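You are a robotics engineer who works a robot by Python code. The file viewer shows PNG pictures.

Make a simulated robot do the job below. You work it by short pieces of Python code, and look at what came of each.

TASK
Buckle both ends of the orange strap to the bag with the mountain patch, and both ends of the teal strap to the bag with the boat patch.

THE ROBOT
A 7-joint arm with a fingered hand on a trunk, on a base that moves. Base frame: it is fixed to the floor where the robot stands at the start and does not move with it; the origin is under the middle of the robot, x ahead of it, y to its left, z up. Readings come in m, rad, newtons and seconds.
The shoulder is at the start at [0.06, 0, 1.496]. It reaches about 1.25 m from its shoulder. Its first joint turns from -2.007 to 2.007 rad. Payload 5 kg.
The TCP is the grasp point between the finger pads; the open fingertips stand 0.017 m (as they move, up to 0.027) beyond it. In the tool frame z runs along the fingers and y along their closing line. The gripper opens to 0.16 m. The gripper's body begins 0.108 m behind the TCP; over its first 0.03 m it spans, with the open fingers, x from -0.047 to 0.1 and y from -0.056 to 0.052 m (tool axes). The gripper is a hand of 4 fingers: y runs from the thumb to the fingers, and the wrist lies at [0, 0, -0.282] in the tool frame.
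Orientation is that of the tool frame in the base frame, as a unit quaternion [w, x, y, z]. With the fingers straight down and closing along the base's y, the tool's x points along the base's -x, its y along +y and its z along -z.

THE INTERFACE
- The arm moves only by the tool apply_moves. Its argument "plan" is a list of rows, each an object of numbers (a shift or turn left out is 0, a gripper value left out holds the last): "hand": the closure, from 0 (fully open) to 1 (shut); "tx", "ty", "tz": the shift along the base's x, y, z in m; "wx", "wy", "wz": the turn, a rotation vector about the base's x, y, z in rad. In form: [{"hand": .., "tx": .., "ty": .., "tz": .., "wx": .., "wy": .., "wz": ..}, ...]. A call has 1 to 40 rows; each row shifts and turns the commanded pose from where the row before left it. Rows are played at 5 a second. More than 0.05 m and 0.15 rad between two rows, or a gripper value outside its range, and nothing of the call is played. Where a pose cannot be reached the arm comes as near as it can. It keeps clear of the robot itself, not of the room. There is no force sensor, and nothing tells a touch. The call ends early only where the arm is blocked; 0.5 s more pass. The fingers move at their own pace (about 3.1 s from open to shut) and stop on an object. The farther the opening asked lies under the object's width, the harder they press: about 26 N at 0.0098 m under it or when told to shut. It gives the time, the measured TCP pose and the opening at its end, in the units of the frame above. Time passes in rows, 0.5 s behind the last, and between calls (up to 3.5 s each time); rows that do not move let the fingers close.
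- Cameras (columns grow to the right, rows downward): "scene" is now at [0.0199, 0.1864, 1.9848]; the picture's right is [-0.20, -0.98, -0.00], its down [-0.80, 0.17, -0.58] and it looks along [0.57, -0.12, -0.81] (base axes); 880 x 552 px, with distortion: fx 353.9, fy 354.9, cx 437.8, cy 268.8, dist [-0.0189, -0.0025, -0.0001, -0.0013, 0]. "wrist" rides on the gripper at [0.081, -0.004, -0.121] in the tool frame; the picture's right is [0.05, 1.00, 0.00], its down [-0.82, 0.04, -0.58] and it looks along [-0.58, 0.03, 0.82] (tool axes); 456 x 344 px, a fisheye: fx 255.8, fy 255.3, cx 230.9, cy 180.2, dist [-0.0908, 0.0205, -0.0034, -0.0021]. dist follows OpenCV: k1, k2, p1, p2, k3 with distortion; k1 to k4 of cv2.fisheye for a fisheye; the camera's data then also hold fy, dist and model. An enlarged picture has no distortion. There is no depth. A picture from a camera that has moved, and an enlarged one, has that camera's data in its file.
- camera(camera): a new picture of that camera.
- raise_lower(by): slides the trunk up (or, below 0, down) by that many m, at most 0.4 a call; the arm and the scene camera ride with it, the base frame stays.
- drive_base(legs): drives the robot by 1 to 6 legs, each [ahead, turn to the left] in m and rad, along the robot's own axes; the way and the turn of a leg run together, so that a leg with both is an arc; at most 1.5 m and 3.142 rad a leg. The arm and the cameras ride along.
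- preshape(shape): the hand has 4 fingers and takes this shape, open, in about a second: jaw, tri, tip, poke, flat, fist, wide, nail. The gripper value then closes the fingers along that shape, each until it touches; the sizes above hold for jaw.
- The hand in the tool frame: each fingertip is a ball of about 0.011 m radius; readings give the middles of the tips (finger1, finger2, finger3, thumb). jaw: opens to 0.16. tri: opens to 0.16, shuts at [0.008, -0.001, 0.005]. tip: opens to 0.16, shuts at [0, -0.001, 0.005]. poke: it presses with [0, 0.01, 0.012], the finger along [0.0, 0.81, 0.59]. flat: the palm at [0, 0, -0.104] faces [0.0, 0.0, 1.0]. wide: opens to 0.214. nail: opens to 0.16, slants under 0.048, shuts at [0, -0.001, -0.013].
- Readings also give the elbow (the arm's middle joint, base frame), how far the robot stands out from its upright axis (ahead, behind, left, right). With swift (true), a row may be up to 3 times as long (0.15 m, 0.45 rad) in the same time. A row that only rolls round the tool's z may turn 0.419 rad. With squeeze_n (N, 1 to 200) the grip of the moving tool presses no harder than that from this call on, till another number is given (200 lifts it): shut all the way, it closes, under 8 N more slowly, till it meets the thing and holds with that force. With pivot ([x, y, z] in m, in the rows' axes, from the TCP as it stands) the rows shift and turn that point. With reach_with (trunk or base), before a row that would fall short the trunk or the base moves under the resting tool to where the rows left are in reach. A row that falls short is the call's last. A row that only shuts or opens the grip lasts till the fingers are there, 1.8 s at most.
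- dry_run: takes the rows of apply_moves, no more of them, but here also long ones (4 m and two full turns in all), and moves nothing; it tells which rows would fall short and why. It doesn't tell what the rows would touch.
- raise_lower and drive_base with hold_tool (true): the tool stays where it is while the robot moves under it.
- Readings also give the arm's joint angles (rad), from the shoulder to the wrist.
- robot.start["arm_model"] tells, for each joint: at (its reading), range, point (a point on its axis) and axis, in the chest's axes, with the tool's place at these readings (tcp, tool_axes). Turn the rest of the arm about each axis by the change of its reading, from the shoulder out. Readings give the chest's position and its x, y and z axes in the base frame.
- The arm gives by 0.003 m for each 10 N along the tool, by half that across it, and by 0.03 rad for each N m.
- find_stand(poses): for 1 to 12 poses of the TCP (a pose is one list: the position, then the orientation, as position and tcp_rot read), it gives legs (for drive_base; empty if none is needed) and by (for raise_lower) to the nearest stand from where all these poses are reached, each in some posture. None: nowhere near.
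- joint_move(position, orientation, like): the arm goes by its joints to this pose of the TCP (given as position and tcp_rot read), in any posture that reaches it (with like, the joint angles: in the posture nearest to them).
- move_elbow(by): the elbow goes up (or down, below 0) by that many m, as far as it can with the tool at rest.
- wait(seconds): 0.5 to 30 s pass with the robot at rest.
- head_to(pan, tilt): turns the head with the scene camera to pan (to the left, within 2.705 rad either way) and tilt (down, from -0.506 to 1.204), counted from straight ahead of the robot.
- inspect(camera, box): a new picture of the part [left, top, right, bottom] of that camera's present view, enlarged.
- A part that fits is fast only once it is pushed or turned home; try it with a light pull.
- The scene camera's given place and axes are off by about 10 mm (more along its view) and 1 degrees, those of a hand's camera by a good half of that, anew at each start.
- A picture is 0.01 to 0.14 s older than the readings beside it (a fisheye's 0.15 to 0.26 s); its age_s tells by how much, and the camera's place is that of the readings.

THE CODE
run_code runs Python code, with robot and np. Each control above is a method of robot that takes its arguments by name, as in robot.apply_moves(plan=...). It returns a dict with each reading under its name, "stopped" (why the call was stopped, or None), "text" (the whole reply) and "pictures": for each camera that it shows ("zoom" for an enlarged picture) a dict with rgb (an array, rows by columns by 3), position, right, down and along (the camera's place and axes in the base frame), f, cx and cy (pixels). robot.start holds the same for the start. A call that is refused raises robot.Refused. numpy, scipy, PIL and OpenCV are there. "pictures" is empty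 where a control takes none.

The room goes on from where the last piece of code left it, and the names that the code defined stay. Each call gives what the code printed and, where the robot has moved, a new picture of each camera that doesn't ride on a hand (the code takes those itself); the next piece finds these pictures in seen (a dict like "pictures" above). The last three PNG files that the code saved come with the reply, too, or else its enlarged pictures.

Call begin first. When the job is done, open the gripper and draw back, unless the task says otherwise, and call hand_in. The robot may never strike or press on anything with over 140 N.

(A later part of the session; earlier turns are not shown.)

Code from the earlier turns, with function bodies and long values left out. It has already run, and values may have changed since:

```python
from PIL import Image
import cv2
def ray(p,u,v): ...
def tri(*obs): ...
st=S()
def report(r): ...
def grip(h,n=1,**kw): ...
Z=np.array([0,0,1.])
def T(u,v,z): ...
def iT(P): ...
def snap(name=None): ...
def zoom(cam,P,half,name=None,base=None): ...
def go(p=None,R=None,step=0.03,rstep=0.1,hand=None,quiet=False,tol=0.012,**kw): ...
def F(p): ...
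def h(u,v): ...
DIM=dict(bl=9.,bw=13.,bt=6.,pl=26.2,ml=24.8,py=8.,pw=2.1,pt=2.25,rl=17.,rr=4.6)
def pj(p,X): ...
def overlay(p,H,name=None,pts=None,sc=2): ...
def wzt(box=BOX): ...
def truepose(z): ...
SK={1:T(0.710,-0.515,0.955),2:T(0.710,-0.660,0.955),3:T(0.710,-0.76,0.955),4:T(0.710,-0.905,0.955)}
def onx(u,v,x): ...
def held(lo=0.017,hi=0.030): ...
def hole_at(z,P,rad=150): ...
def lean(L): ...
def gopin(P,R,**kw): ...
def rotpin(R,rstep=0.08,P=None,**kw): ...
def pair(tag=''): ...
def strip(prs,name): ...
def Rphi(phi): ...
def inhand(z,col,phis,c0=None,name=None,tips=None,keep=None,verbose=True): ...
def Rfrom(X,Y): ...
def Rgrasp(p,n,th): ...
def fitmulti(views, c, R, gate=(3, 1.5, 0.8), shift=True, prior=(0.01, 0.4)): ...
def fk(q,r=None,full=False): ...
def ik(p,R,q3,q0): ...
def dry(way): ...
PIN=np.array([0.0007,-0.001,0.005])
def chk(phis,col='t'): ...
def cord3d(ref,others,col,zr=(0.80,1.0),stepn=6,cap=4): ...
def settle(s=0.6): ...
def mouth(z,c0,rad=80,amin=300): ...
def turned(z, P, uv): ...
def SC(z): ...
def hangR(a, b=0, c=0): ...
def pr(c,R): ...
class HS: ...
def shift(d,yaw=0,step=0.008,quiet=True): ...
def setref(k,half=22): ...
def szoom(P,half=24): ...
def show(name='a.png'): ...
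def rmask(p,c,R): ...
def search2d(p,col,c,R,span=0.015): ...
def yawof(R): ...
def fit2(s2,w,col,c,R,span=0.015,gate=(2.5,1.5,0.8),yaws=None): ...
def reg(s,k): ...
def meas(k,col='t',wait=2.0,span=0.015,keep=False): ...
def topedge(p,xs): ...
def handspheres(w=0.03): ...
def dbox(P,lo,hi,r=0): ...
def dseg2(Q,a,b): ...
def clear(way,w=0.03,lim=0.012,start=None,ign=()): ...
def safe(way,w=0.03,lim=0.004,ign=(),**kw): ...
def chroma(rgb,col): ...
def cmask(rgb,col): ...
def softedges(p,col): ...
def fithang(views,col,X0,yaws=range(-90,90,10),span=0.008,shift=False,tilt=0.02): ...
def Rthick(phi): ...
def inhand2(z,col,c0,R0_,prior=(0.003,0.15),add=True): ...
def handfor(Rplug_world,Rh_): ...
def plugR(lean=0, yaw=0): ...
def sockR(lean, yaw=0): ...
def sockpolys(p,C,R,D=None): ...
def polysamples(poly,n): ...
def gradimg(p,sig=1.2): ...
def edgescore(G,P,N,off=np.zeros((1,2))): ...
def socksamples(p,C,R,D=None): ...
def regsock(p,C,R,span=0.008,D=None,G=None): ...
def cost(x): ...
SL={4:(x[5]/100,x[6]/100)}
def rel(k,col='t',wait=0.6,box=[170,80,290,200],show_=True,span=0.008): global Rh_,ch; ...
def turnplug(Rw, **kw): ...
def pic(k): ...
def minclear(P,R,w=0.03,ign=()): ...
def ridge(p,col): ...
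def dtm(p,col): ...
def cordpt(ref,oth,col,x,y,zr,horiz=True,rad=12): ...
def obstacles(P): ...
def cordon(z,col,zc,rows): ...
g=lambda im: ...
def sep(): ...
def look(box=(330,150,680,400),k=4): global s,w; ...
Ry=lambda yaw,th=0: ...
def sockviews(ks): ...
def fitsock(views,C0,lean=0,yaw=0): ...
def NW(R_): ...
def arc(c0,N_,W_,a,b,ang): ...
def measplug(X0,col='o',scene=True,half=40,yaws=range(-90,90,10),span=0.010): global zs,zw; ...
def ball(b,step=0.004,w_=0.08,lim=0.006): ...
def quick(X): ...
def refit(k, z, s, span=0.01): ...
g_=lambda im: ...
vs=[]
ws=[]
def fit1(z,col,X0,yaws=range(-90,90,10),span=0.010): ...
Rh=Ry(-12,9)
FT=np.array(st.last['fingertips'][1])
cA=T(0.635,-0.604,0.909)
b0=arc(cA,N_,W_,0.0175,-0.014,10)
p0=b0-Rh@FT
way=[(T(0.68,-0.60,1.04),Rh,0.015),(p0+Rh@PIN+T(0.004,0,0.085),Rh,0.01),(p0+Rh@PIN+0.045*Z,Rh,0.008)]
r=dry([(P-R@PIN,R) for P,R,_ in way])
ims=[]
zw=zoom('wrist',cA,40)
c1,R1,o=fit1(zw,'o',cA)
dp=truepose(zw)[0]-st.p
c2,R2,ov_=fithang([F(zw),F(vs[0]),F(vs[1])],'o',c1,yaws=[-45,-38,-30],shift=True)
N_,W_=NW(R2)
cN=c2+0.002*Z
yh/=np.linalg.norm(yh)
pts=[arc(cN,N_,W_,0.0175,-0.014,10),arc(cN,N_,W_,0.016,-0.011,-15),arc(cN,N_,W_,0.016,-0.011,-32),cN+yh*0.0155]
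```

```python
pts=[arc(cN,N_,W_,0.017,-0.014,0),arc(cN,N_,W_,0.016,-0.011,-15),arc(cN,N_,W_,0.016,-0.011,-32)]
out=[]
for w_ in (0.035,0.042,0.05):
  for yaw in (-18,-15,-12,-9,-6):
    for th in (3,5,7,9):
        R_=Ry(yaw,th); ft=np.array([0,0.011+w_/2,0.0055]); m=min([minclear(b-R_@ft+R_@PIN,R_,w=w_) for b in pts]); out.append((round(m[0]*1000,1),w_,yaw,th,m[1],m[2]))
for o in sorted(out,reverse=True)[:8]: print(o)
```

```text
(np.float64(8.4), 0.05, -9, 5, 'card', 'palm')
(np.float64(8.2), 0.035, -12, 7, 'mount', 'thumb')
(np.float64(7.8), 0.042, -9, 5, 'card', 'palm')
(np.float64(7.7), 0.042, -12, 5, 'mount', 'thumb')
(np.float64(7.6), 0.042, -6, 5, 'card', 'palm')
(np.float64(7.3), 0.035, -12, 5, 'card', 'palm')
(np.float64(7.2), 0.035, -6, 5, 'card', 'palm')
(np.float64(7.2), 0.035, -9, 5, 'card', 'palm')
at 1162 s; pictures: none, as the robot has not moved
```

```python
Rh=Ry(-11,6.5); grip(0.77,3); FT=np.array(st.last['fingertips'][1]); yh=Rh[:,1]*[1,1,0]; yh/=np.linalg.norm(yh); xh=np.cross(yh,-Z)
def ball(b,step=0.004,w_=0.038,lim=0.004):
    P=b-Rh@FT+Rh@PIN; m=clear([(P,Rh)],w=w_,start=(st.p+dp+st.R@PIN,st.R))
    if m<lim: raise RuntimeError('too close')
    gopin(P-dp,Rh,step=step,quiet=True)
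ball(pts[0]+0.025*Z,0.006); settle(0.5); zw=zoom('wrist',c2,40); dp=truepose(zw)[0]-st.p; print(iT(dp))
ball(pts[0]); ims=[]
def chk1(X,col='o',yaws=range(-90,90,10)):
    global dp,zw
    settle(0.7); zw=zoom('wrist',X,45); c,R,o=fit1(zw,col,X,yaws=yaws); ims.append(o); dp=truepose(zw)[0]-st.p
    print('   in tool',np.round((c-st.p-dp)@st.R*1000,1),'dp',np.round(iT(dp)*1000,1)); return c,R
c3,R3=chk1(c2)
for ang in (-14,-28):
    ball(arc(cN,N_,W_,0.016,-0.011,ang),0.002); c3,R3=chk1(c2)
show()
```

```text
grip 0.77 w 0.0369 tips [[0.0301, 0.122, -0.0134], [-0.0005, 0.0295, 0.0063], [-0.0302, 0.125, -0.0154], [-0.0002, -0.0308, 0.0044]] None
  clearance mm: {}
[ 0.0013 -0.0028 -0.0023]
  clearance mm: {'mount': (9, 'thumb'), 'P2': (9, 'idle1')}
sc 363 centre [ 0.6364 -0.6046  0.9082] yaw -34.7 dir -0.006 -0.010 sh []
   in tool [-10.2   9.9  10.5] dp [ 3.  -3.1 -2.2]
  clearance mm: {'mount': (7, 'thumb'), 'P2': (7, 'idle1')}
sc 372 centre [ 0.6345 -0.6022  0.9075] yaw -67.1 dir -0.012 -0.007 sh []
   in tool [-7.5  9.6 11. ] dp [ 3.9 -2.9 -2.1]
  clearance mm: {'mount': (12, 'thumb'), 'P2': (11, 'idle1')}
sc 333 centre [ 0.634  -0.6018  0.9078] yaw -69.5 dir -0.009 -0.004 sh []
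   in tool [-1.7  8.5 10.3] dp [ 3.  -2.4 -1.7]
at 1171 s; pictures: scene, a.png
```

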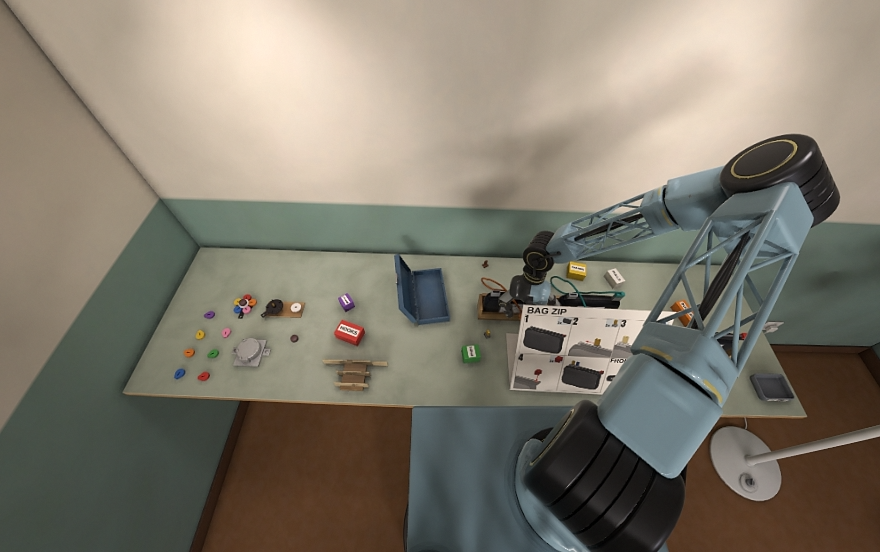

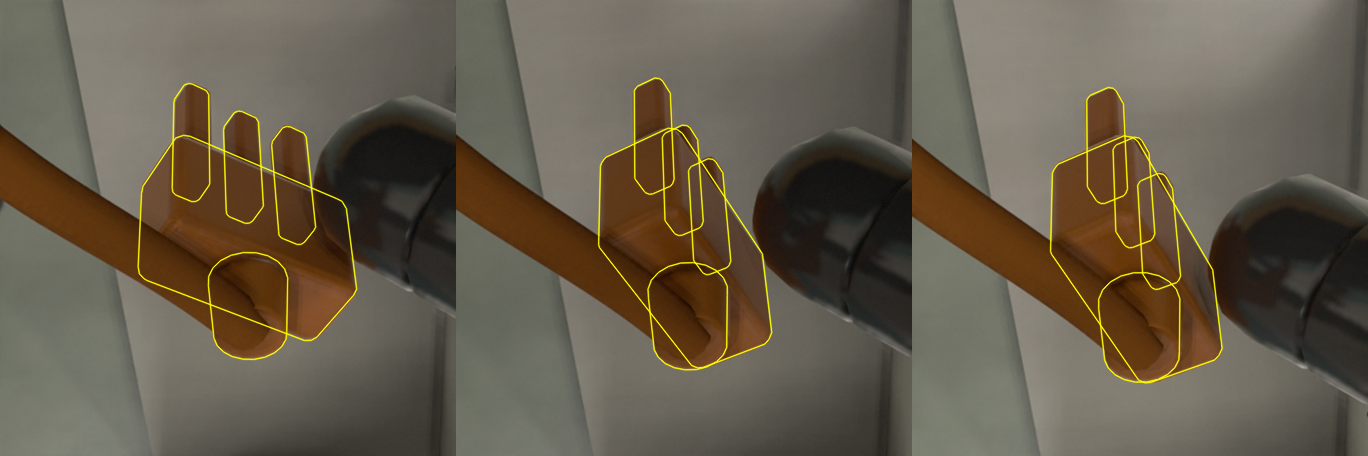

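```python
ims=[]; cN=c3+0.0025*Z
ball(cN+yh*0.0185-xh*0.0005,0.001); c4,R4=chk1(c3,yaws=range(-120,-50,10))
cN=c4+0.0025*Z
ball(cN+yh*0.0155-xh*0.0005,0.001); c4,R4=chk1(c4,yaws=range(-120,-50,10)); show()
```

```text
clearance mm: {'card': (11, 'palm')}
sc 362 centre [ 0.6336 -0.6017  0.908 ] yaw -113.3 dir -0.009 0.001 sh []
   in tool [ 0.1 10.9  8.3] dp [ 2.7 -2.4 -1.9]
  clearance mm: {'card': (10, 'palm'), 'strutL': (10, 'idle3')}
sc 263 centre [ 0.6317 -0.5991  0.9056] yaw -89.4 dir 0.002 0.027 sh []
   in tool [-2.  11.5  9.8] dp [ 2.5 -2.7 -3.6]
at 1175 s; pictures: scene, a.png
```

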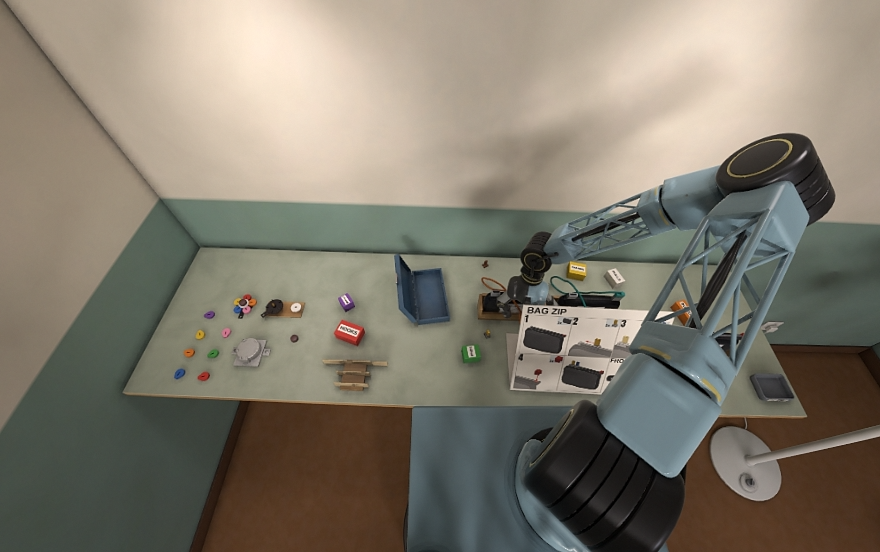

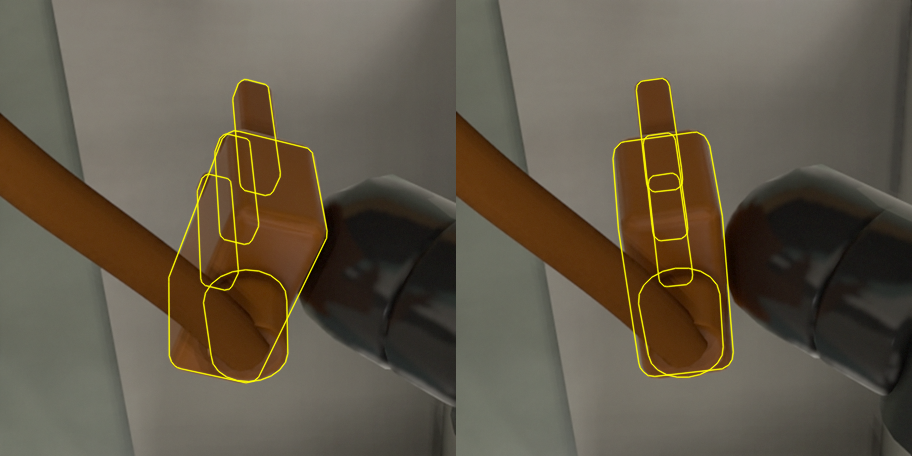

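```python
ims=[]
P=st.p+Rh@PIN+yh*0.005-xh*0.0012-0.0005*Z; print(clear([(P+dp,Rh)],w=0.03,start=(st.p+dp+Rh@PIN,Rh))); gopin(P,Rh,step=0.002,quiet=True)
for hv in (0.80,0.83,0.86):
    grip(hv,3,squeeze_n=6)
c5,R5=chk1(st.p+dp+Rh@np.array([0,0.004,0.008]),yaws=range(-120,-70,10))
show()
```

```text
clearance mm: {'card': (8, 'palm'), 'strutL': (10, 'idle3')}
0.008462837023531483
grip 0.8 w 0.0334 tips [[0.0302, 0.1218, -0.0126], [-0.0008, 0.0268, 0.006], [-0.0297, 0.1222, -0.0119], [0.0, -0.0282, 0.0045]] None
grip 0.83 w 0.0294 tips [[0.0299, 0.1235, -0.0131], [-0.0002, 0.0239, 0.0055], [-0.0305, 0.1245, -0.0151], [-0.0004, -0.0268, 0.0034]] None
grip 0.86 w 0.022 tips [[0.0295, 0.1245, -0.0149], [-0.0003, 0.0206, 0.0064], [-0.0305, 0.1245, -0.0151], [0.0001, -0.0237, 0.004]] None
sc 294 centre [ 0.6299 -0.596   0.9061] yaw -86.6 dir -0.002 0.062 sh []
   in tool [-3.7  4.   9.2] dp [ 3.1 -2.6 -3.3]
at 1180 s; pictures: scene, a.png
```

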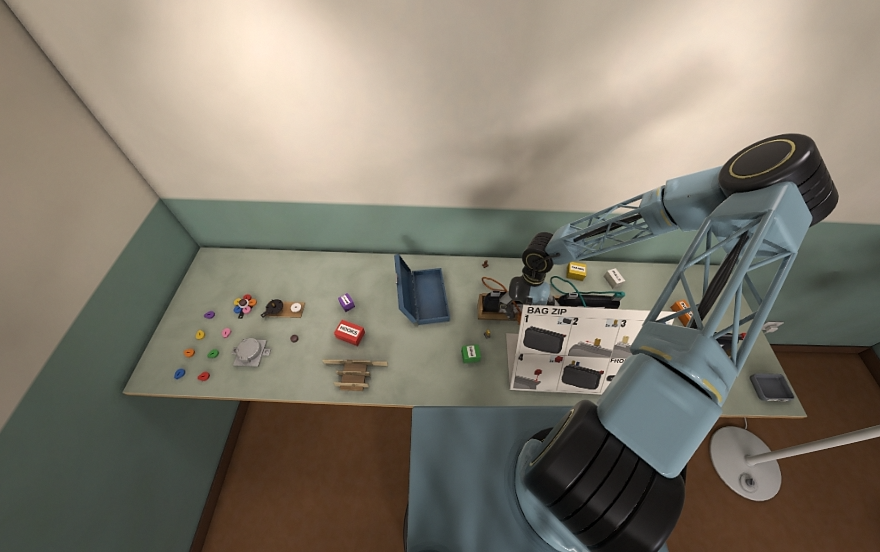

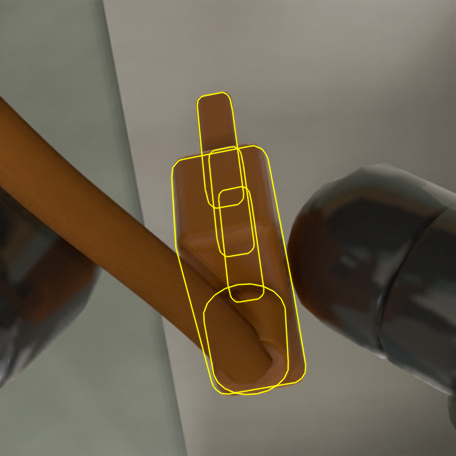

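```python
ims=[]; P=st.p+Rh@PIN-xh*0.004-0.001*Z; Rh=Ry(-11,10)
m=clear([(P+dp,Rh)],w=0.022,start=(st.p+dp+st.R@PIN,st.R)); assert m>0.006
gopin(P,Rh,step=0.001,rstep=0.015,quiet=True)
c5,R5=chk1(st.p+dp+Rh@np.array([0,0.004,0.008]),yaws=range(-130,-70,10))
grip(0.885,3,squeeze_n=6)
c5,R5=chk1(st.p+dp+Rh@np.array([0,0.002,0.008]),yaws=range(-130,-70,10))
show()
```

```text
clearance mm: {'card': (9, 'palm')}
sc 379 centre [ 0.6299 -0.5954  0.9057] yaw -111.4 dir -0.004 0.069 sh []
   in tool [0.6 3.6 8.3] dp [ 2.9 -2.4 -3.2]
grip 0.885 w 0.0182 tips [[0.0289, 0.1234, -0.0141], [-0.0002, 0.0201, 0.006], [-0.0304, 0.1229, -0.0132], [0.0008, -0.0213, 0.0041]] None
sc 273 centre [ 0.6289 -0.5938  0.906 ] yaw -104.1 dir 0.007 0.076 sh []
   in tool [-0.8  2.2  8.3] dp [ 2.9 -2.4 -3.1]
at 1184 s; pictures: scene, a.png
```

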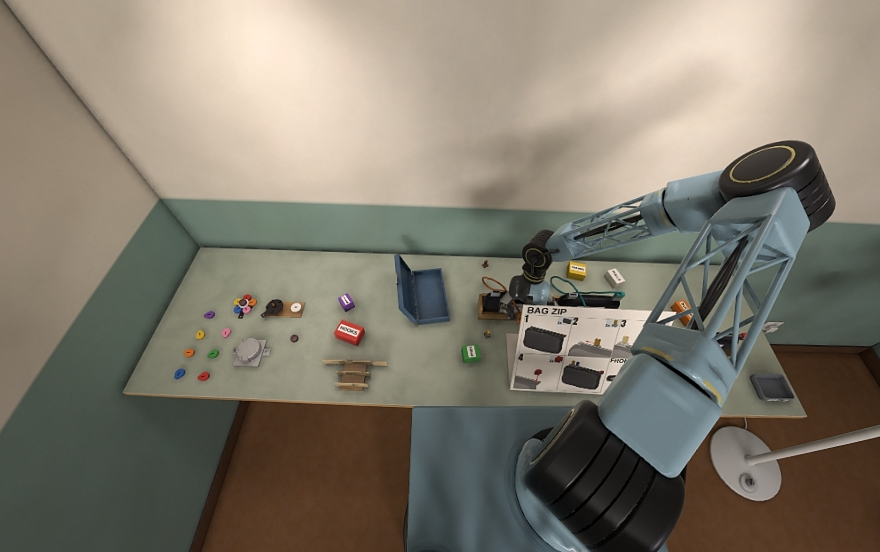

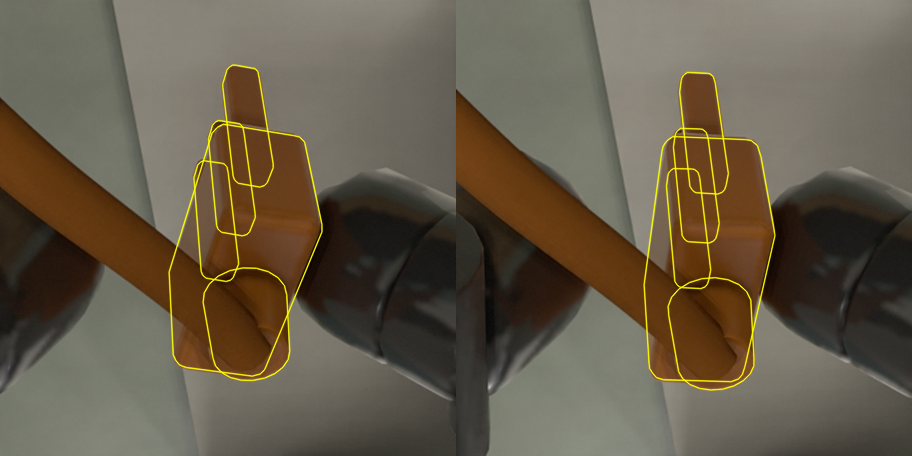

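```python
ims=[]; gopin(st.p+Rh@PIN-xh*0.0008+yh*0.001,Rh,step=0.001,quiet=True)
grip(0.92,2,squeeze_n=10); grip(1.0,5,squeeze_n=10); settle(0.6); held(0.004,0.014)
z=wzt([170,80,290,200])
ch,Rh_=inhand2(z,'o',PIN+np.array([-0.001,0,0.002]),Rthick(10),prior=(0.003,0.15)); ims.append(g_(z['rgb'])); show()
```

```text
grip 0.92 w 0.0126 tips [[0.03, 0.1251, -0.015], [0.0001, 0.0171, 0.0063], [-0.0304, 0.1209, -0.0109], [0.0005, -0.018, 0.0037]] None
grip 1.0 w 0.0088 tips [[0.0309, 0.0972, 0.0039], [0.0012, 0.0141, 0.0056], [-0.0292, 0.0977, 0.0036], [0.0001, -0.0161, 0.0032]] None
  in hand sc 188 centre [-0.9 -1.3  7.8] phi 11.0 pinch in plug [-2.4  2.1  0.1] X.y -0.088 Y.y -0.008 w 0.0088 t 1188.4
at 1188 s; pictures: scene, a.png
```

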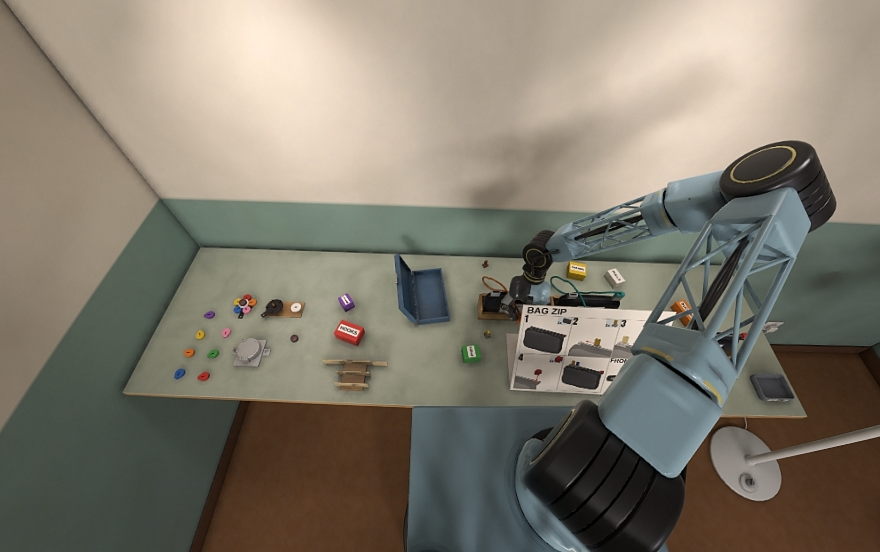

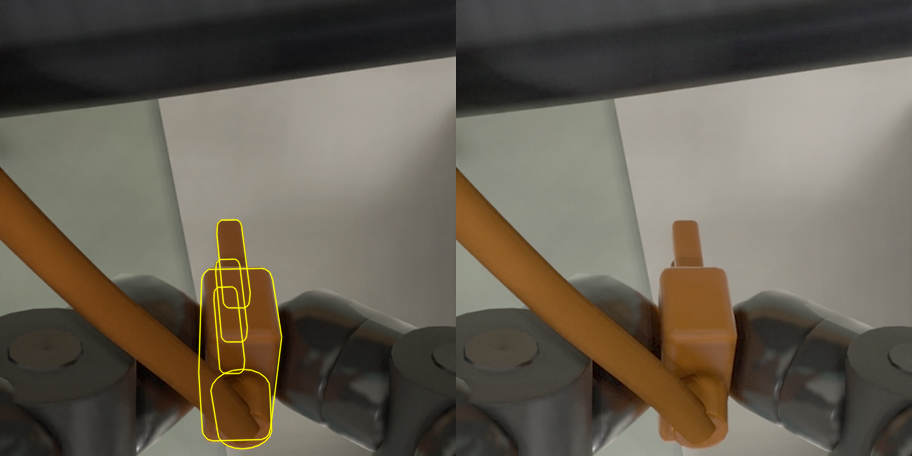

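```python
ch0,Rh0=ch.copy(),Rh_.copy(); P0=st.p+st.R@PIN
Ri=handfor(plugR(0.06,0.015),Rh_)
way=[(P0+T(0.006,0.0,0.03),Rh,0.006),(P0+T(0.02,0.005,0.075),Rh,0.008),(T(0.675,-0.57,1.025),Ry(0,10),0.008),(T(0.69,-0.54,1.03),Ry(45,10),0.01),(T(0.702,-0.515,1.02),Ri,0.01)]
r=dry([(P-R@PIN,R) for P,R,_ in way]); assert 'every row' in r['text']
safe(way,w=0.01,lim=0.006); settle(0.6); held(0.004,0.014); report(st.last); ims=[]
zz=wzt([170,80,290,200]); ch,Rh_=inhand2(zz,'o',ch,Rh_); show(); look(box=(420,220,600,345),k=7)
```

```text
6 every row is in reach
fingertips at the last pose, as now bent (base frame): [[0.889, -0.3, 1.026], [0.817, -0.347, 1.019], [0.901, -0.357, 1.037], [0.788, -0.353, 1.017]]
  clearance mm: {'card': (9, 'palm'), 'strutL': (10, 'idle3'), 'P2': (11, 'idle1')}
t 1198.0 pos [ 0.8016 -0.3492  1.0226] err mm [ 3.3 -1.7 -2.5] rot err [ 0.003 -0.002 -0.001] w 0.0089 q [ 0.66  1.11  0.92  2.14  1.45 -0.96 -1.67] 
  in hand sc 140 centre [-0.8 -1.4  7.7] phi 10.5 pinch in plug [-2.4  1.9  0.2] X.y -0.085 Y.y 0.004 w 0.0089 t 1198.0
sep 0.0303 tcp [ 0.7022 -0.5147  1.0251]
at 1198 s; pictures: scene, a.png, s.png, w.png
```

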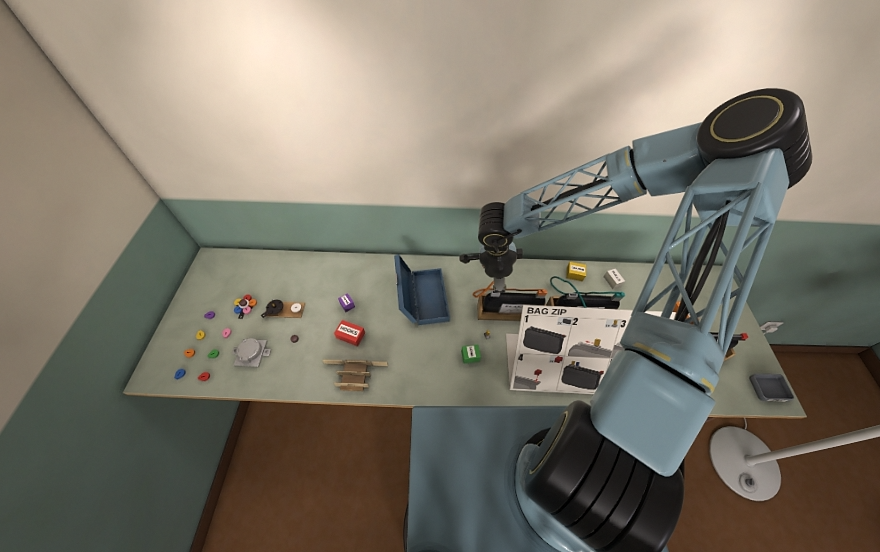

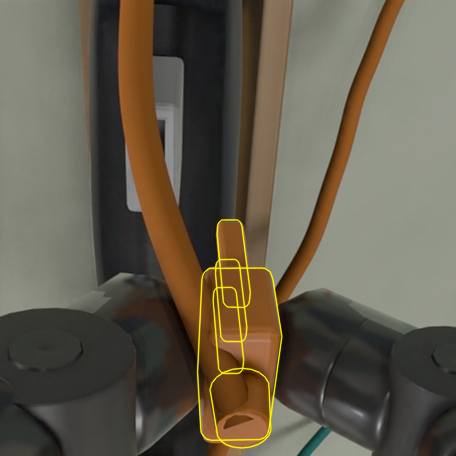

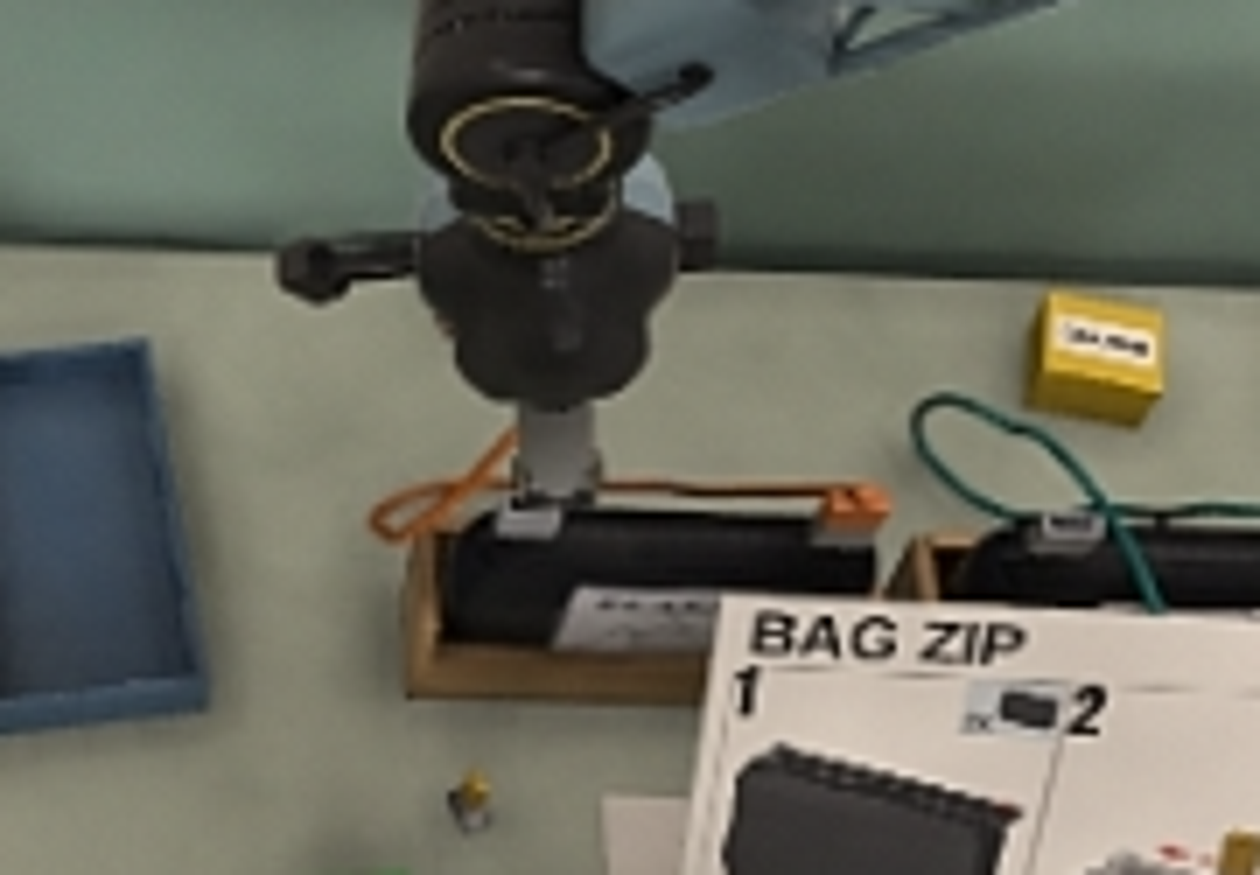

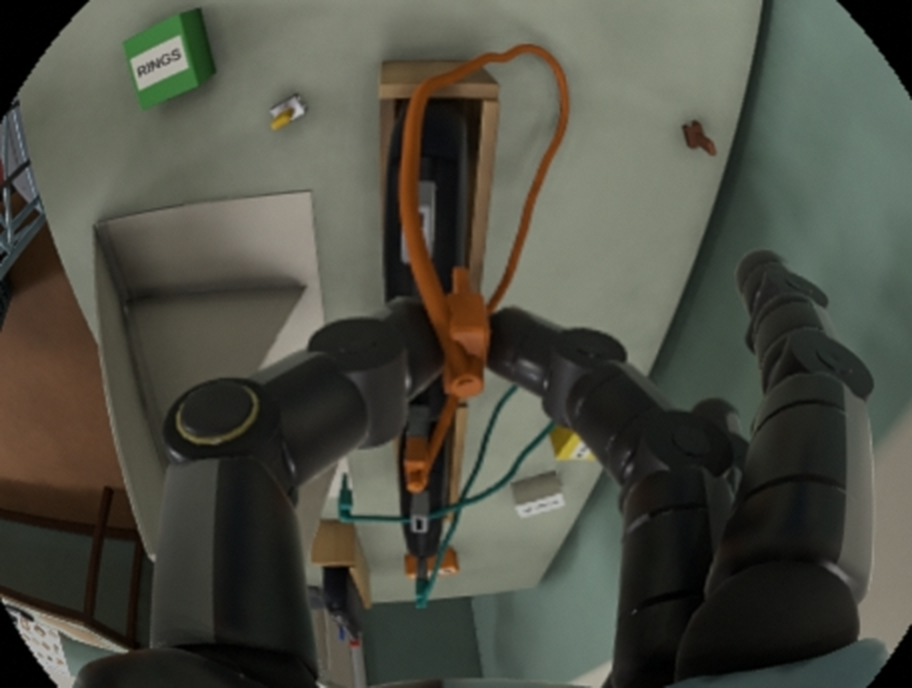

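```python
ims=[]; s1=szoom(SK[1]+0.012*Z); refit(1,zz,s1,span=0.012); dp=truepose(zz)[0]-st.p
Ri=handfor(plugR(-SL[1][0],SL[1][1]),Rh_); tipT=ch+0.0262*Rh_[:,0]; Rs=sockR(*SL[1])
p=SK[1]+0.012*Rs[:,2]-Ri@tipT-dp
safe([(p+Ri@PIN+0.012*Z,Ri,0.005),(p+Ri@PIN,Ri,0.004)],w=0.01,lim=0.007)
t,Rs=rel(1,'o',show_=2); t,Rs=rel(1,'o',wait=0); zc=wzt([195,95,265,165]); ims.append(cv2.resize(g_(zc['rgb']),(800,800),interpolation=cv2.INTER_CUBIC)); show()
```

```text
socket 1 [ 0.6948 -0.515   0.9555] lean -0.120 yaw -0.005
  clearance mm: {}
  in hand sc 148 centre [-0.2 -1.4  6.5] phi 9.5 pinch in plug [-1.4  1.1  0.3] X.y -0.084 Y.y -0.004 w 0.0089 t 1200.9
tip-mouth (socket axes) both [-0.1  3.6 12. ] wrist only [-0.2  3.  11.2] sc 198 tilt u 0.011 v -0.018 yaw 0.020 reg [-1.1  1.5] [ 1.1 -8.4] 0.61 0.37
  in hand sc 153 centre [ 0.  -1.4  6.3] phi 9.3 pinch in plug [-1.2  0.9  0.3] X.y -0.083 Y.y -0.008 w 0.0089 t 1200.9
tip-mouth (socket axes) both [-0.2  3.7 12.1] wrist only [-0.3  3.1 11.5] sc 202 tilt u 0.011 v -0.019 yaw 0.022 reg [-1.   1.4] [ 1.1 -8.4] 0.6 0.37
at 1201 s; pictures: scene, a.png
```

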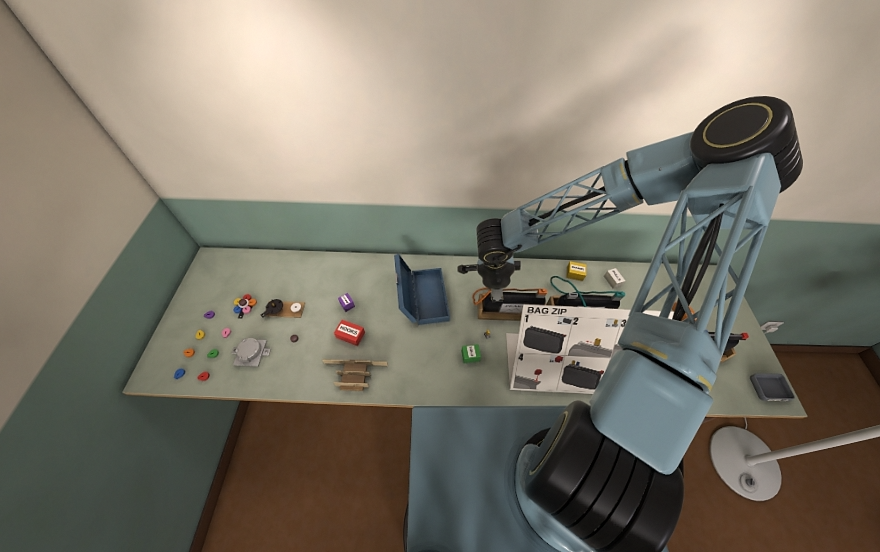

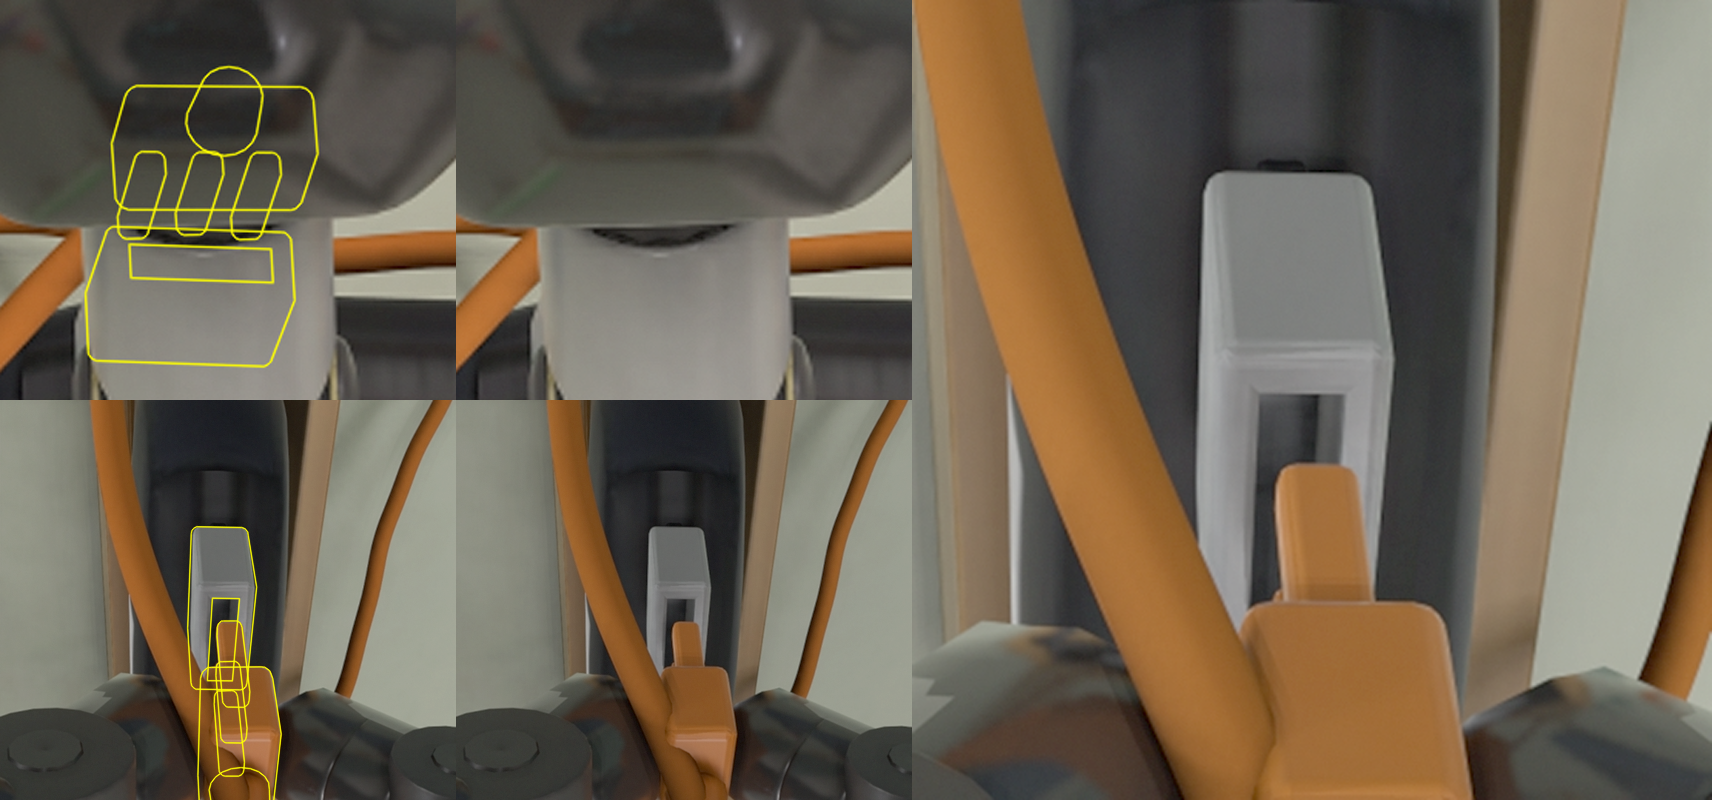

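```python
def relw(k,col='o',wait=0.6,span=0.005,add=True):
    global ch,Rh_
    if wait: settle(wait)
    z=wzt([170,80,290,200]); ch,Rh_=inhand2(z,col,ch,Rh_,add=False); Rs=sockR(*SL[k])
    zc=wzt([195,95,265,165]); p=F(zc); G=gradimg(p); Pt,Rt=truepose(zc); out=[]
    for dd in np.arange(-0.012,0.0121,0.002):
        d=SK[k]-p['position']; C=SK[k]+d/np.linalg.norm(d)*dd; q,o,s_=regsock(p,C,Rs,span=span,G=G); out.append((s_,dd))
    q,o,s_=regsock(p,SK[k],Rs,span=span,G=G); o_,d=ray(p,*pj(q,SK[k][None])[0]); C=o_+d*np.linalg.norm(SK[k]-o_)
    t=(Pt+Rt@(ch+0.0262*Rh_[:,0])-C)@Rs; X=(Rt@Rh_[:,0])@Rs; Y=(Rt@Rh_[:,1])@Rs
    print('tip-mouth',np.round(t*1000,1),'tilt u %.3f v %.3f yaw %.3f'%(X[0],X[1],np.arctan(-Y[0]/Y[1])),'reg',np.round(o,1),'size says depth %+.0f mm'%(max(out)[1]*1000),[round(float(a),2) for a,b in out],'dp',np.round(iT(Pt-st.p)*1000,1))
    if add: ims.append(cv2.resize(overlay(zc,list(sockpolys(q,SK[k],Rs))[1:],sc=1),(600,600),interpolation=cv2.INTER_CUBIC))
    return t,Rs
print(DIM); ims=[]
t,Rs=relw(1,wait=0)
p,R_=turnplug(plugR(-SL[1][0],SL[1][1])); p=p-Rs@(t-[0,-0.0003,0.004])
go(p,R_,step=0.002,rstep=0.02,quiet=True); t,Rs=relw(1); show()
```

```text
{'bl': 9.0, 'bw': 13.0, 'bt': 6.0, 'pl': 26.2, 'ml': 24.8, 'py': 8.0, 'pw': 2.1, 'pt': 2.25, 'rl': 17.0, 'rr': 4.6}
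  in hand sc 156 centre [ 0.1 -1.4  6.1] phi 9.2 pinch in plug [-1.   0.7  0.3] X.y -0.081 Y.y -0.010 w 0.0089 t 1200.9
tip-mouth [ 0.1  3.5 11.7] tilt u 0.002 v -0.020 yaw 0.014 reg [-1.2  1.4] size says depth +10 mm [0.38, 0.4, 0.43, 0.47, 0.51, 0.54, 0.54, 0.54, 0.55, 0.6, 0.63, 0.64, 0.62] dp [ 1.9 -1.  -2.9]
  in hand sc 176 centre [ 0.2 -1.4  5.9] phi 8.9 pinch in plug [-0.9  0.6  0.3] X.y -0.082 Y.y -0.013 w 0.0089 t 1203.0
tip-mouth [-0.1 -0.9  4.6] tilt u -0.001 v -0.001 yaw 0.005 reg [-0.6  2.8] size says depth +8 mm [0.37, 0.38, 0.4, 0.44, 0.46, 0.48, 0.5, 0.49, 0.52, 0.58, 0.6, 0.6, 0.56] dp [ 2.2 -2.7 -1.6]
at 1203 s; pictures: scene, a.png
```

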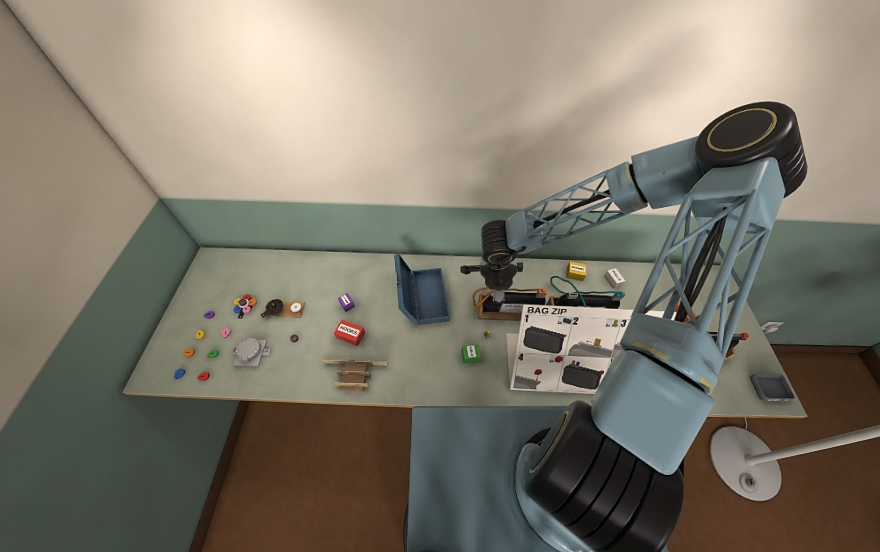

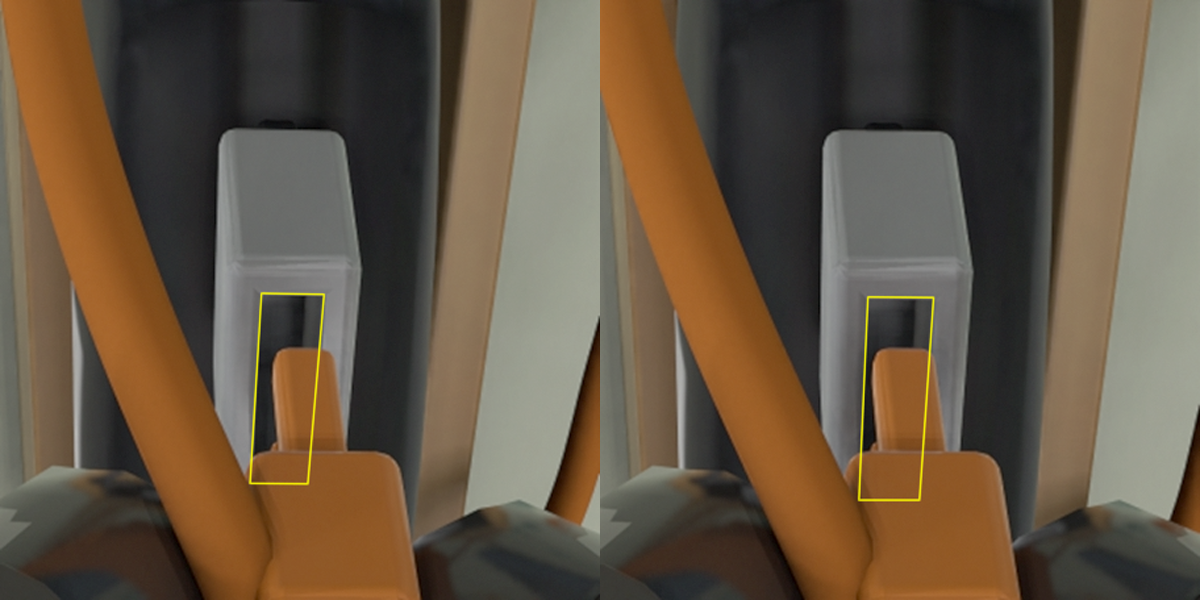

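```python
zc=wzt([200,110,260,170]); a=cv2.resize(g_(zc['rgb']),(800,800),interpolation=cv2.INTER_CUBIC)
Image.fromarray(np.hstack([np.zeros((800,912,3),np.uint8),a])).save('a.png')
gr=a.astype(float).mean(2)
for y in (60,80,150,240): 
    d=np.gradient(cv2.GaussianBlur(gr,(0,0),1.5)[y]); print(y,912+200+d[200:400].argmax(),912+400+d[400:600].argmin())
```

```text
60 1199 1394
80 1198 1398
150 1197 1408
240 1196 1418
at 1203 s; pictures: a.png
```

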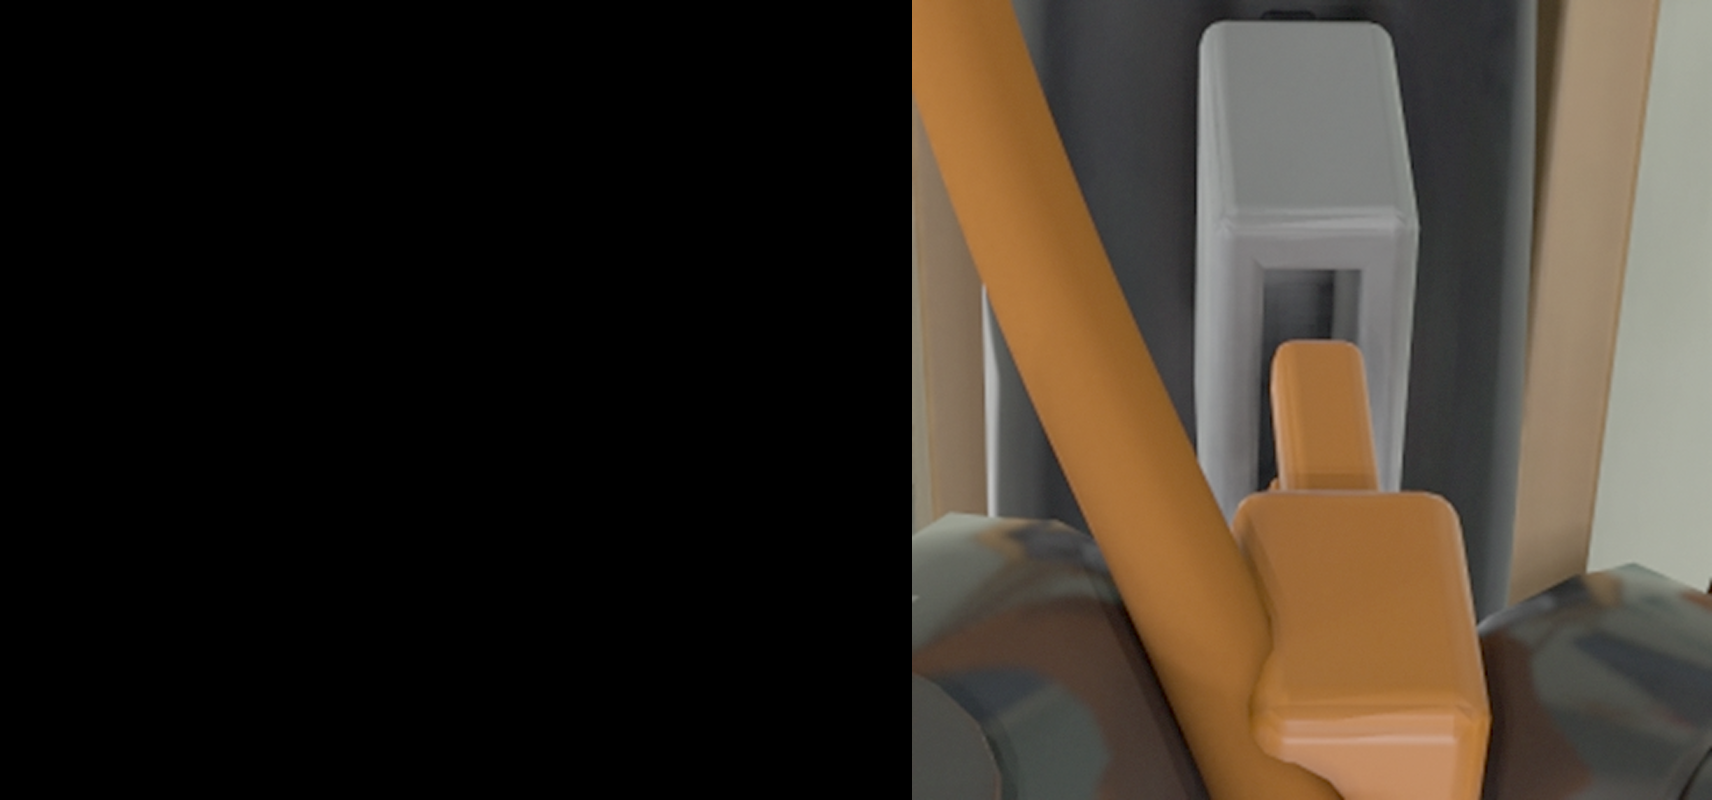

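```python
ims=[]; e0=np.array(st.last['position'])-st.p; ax=-Rs[:,2]; pstart=st.p.copy()
def picw():
    settle(0.5); zc=wzt([190,100,270,180]); ims.append(cv2.resize(g_(zc['rgb']),(560,560),interpolation=cv2.INTER_CUBIC))
    print('   give mm',np.round((np.array(st.last['position'])-st.p-e0)@Rs*1000,1),'z',st.last['position'][2],'w',st.last['gripper_width'],'total %.1f'%((st.p-pstart)@ax*1000))
go(st.p+Rs@np.array([0.0001,0.0003,-0.003]),step=0.001,quiet=True); picw(); t,_=relw(1,wait=0,add=False)
go(st.p+Rs@np.array([-np.clip(t[0],-0.001,0.001),0,-0.003]),step=0.001,quiet=True); picw(); t,_=relw(1,wait=0,add=False)
go(st.p+ax*0.002,step=0.001,quiet=True); picw(); t,_=relw(1,wait=0,add=False); show()
```

```text
give mm [1.1 1.7 0. ] z 0.9898 w 0.0089 total 3.0
  in hand sc 165 centre [ 0.3 -1.4  5.8] phi 8.7 pinch in plug [-0.8  0.5  0.3] X.y -0.081 Y.y -0.014 w 0.0089 t 1204.5
tip-mouth [ 1.1 -0.9  0.1] tilt u 0.002 v -0.005 yaw 0.008 reg [0.1 2.8] size says depth +10 mm [0.31, 0.33, 0.34, 0.36, 0.39, 0.42, 0.44, 0.44, 0.44, 0.49, 0.54, 0.56, 0.54] dp [ 4.1 -2.9 -2.9]
   give mm [ 1.6  1.7 -0.3] z 0.9864 w 0.0089 total 6.0
  in hand sc 194 centre [ 0.5 -1.3  5.6] phi 9.0 pinch in plug [-0.6  0.3  0.3] X.y -0.084 Y.y -0.013 w 0.0089 t 1206.0
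tip-mouth [-0.1 -0.2 -1.2] tilt u -0.003 v 0.003 yaw 0.008 reg [-1.   1.9] size says depth +10 mm [0.31, 0.3, 0.31, 0.32, 0.33, 0.36, 0.37, 0.36, 0.39, 0.45, 0.49, 0.51, 0.5] dp [ 2.8 -2.  -2.1]
   give mm [-0.3  2.2  0.9] z 0.9854 w 0.0089 total 8.0
  in hand sc 163 centre [ 0.3 -1.3  5.6] phi 7.6 pinch in plug [-0.6  0.5  0.3] X.y -0.059 Y.y -0.019 w 0.0089 t 1207.1
tip-mouth [-0.6 -1.  -3.1] tilt u 0.024 v -0.024 yaw 0.011 reg [0.1 1.8] size says depth +10 mm [0.31, 0.32, 0.32, 0.32, 0.32, 0.33, 0.34, 0.35, 0.39, 0.45, 0.5, 0.52, 0.51] dp [ 2.6 -1.7 -2. ]
at 1207 s; pictures: scene, a.png
```

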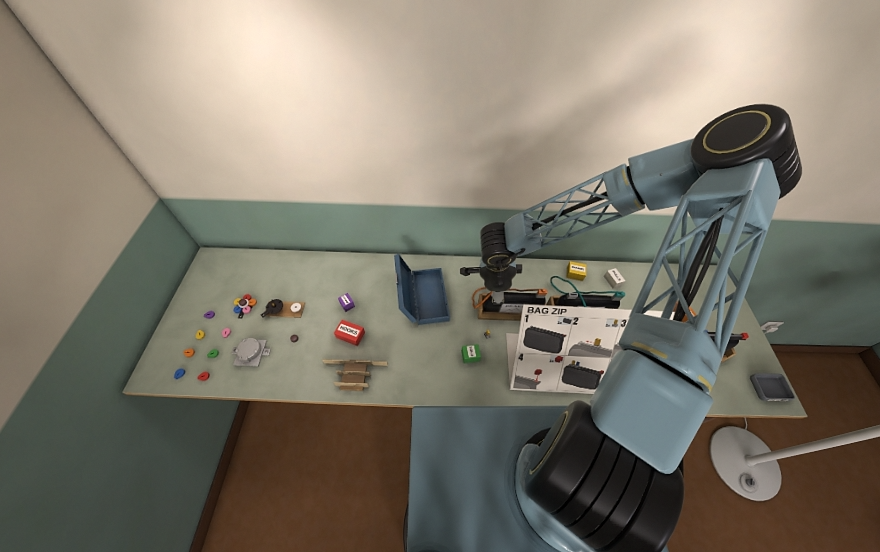

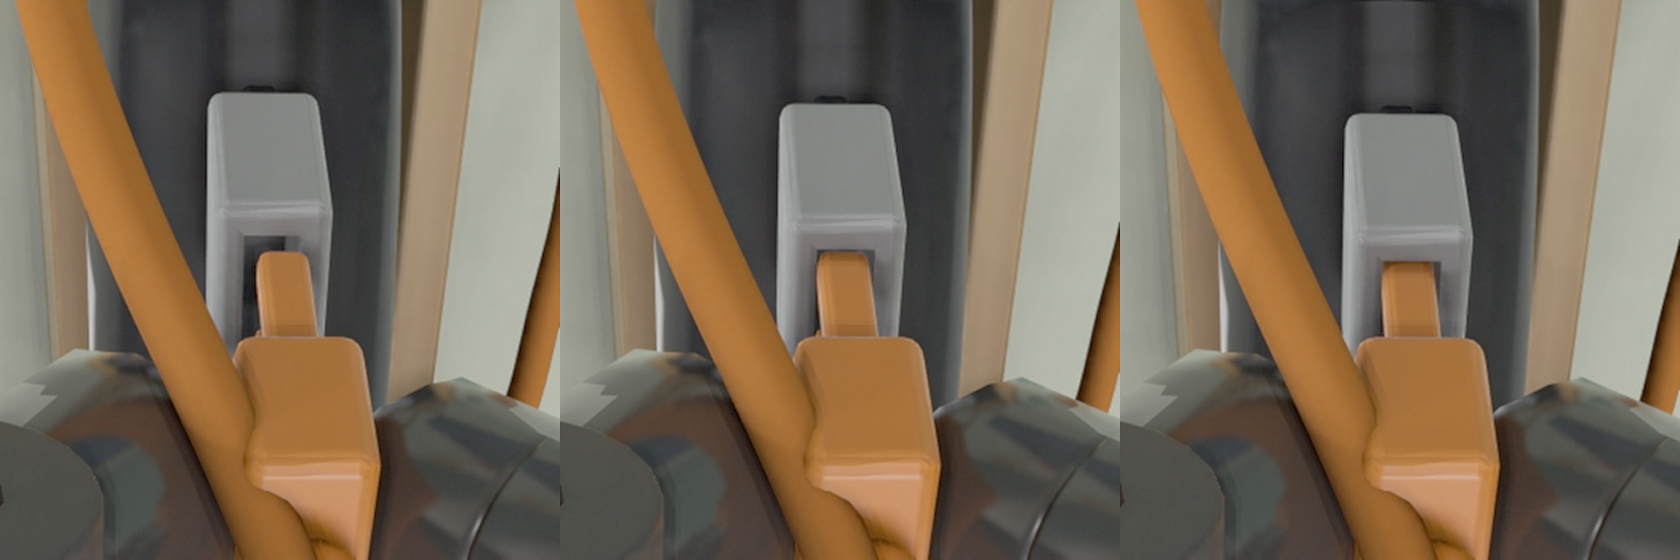

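```python
ims=[]; go(st.p+ax*0.003,step=0.001,quiet=True); grip(1.0,2,squeeze_n=22); held(0.003,0.014)
go(st.p+ax*0.003,step=0.001,quiet=True); picw()
grip(1.0,2,squeeze_n=200); held(0.003,0.014)
for d in (0.004,0.003):
    go(st.p+ax*d,step=0.001,quiet=True,tol=0.03); picw(); held(0.003,0.014)
show()
```

```text
grip 1.0 w 0.0084 tips [[0.0299, 0.0949, 0.0041], [0.0, 0.0126, 0.006], [-0.0302, 0.0955, 0.0041], [-0.0007, -0.0138, 0.0038]] None
   give mm [0.3 1.4 0.9] z 0.9795 w 0.0089 total 14.0
grip 1.0 w 0.0089 tips [[0.0299, 0.0949, 0.0041], [0.0, 0.0126, 0.006], [-0.03, 0.0957, 0.004], [-0.0007, -0.0138, 0.0038]] None
   give mm [1.3 1.8 1.3] z 0.9761 w 0.0088 total 18.0
   give mm [-0.   2.1  3.8] z 0.9754 w 0.009 total 21.0
at 1213 s; pictures: scene, a.png
```

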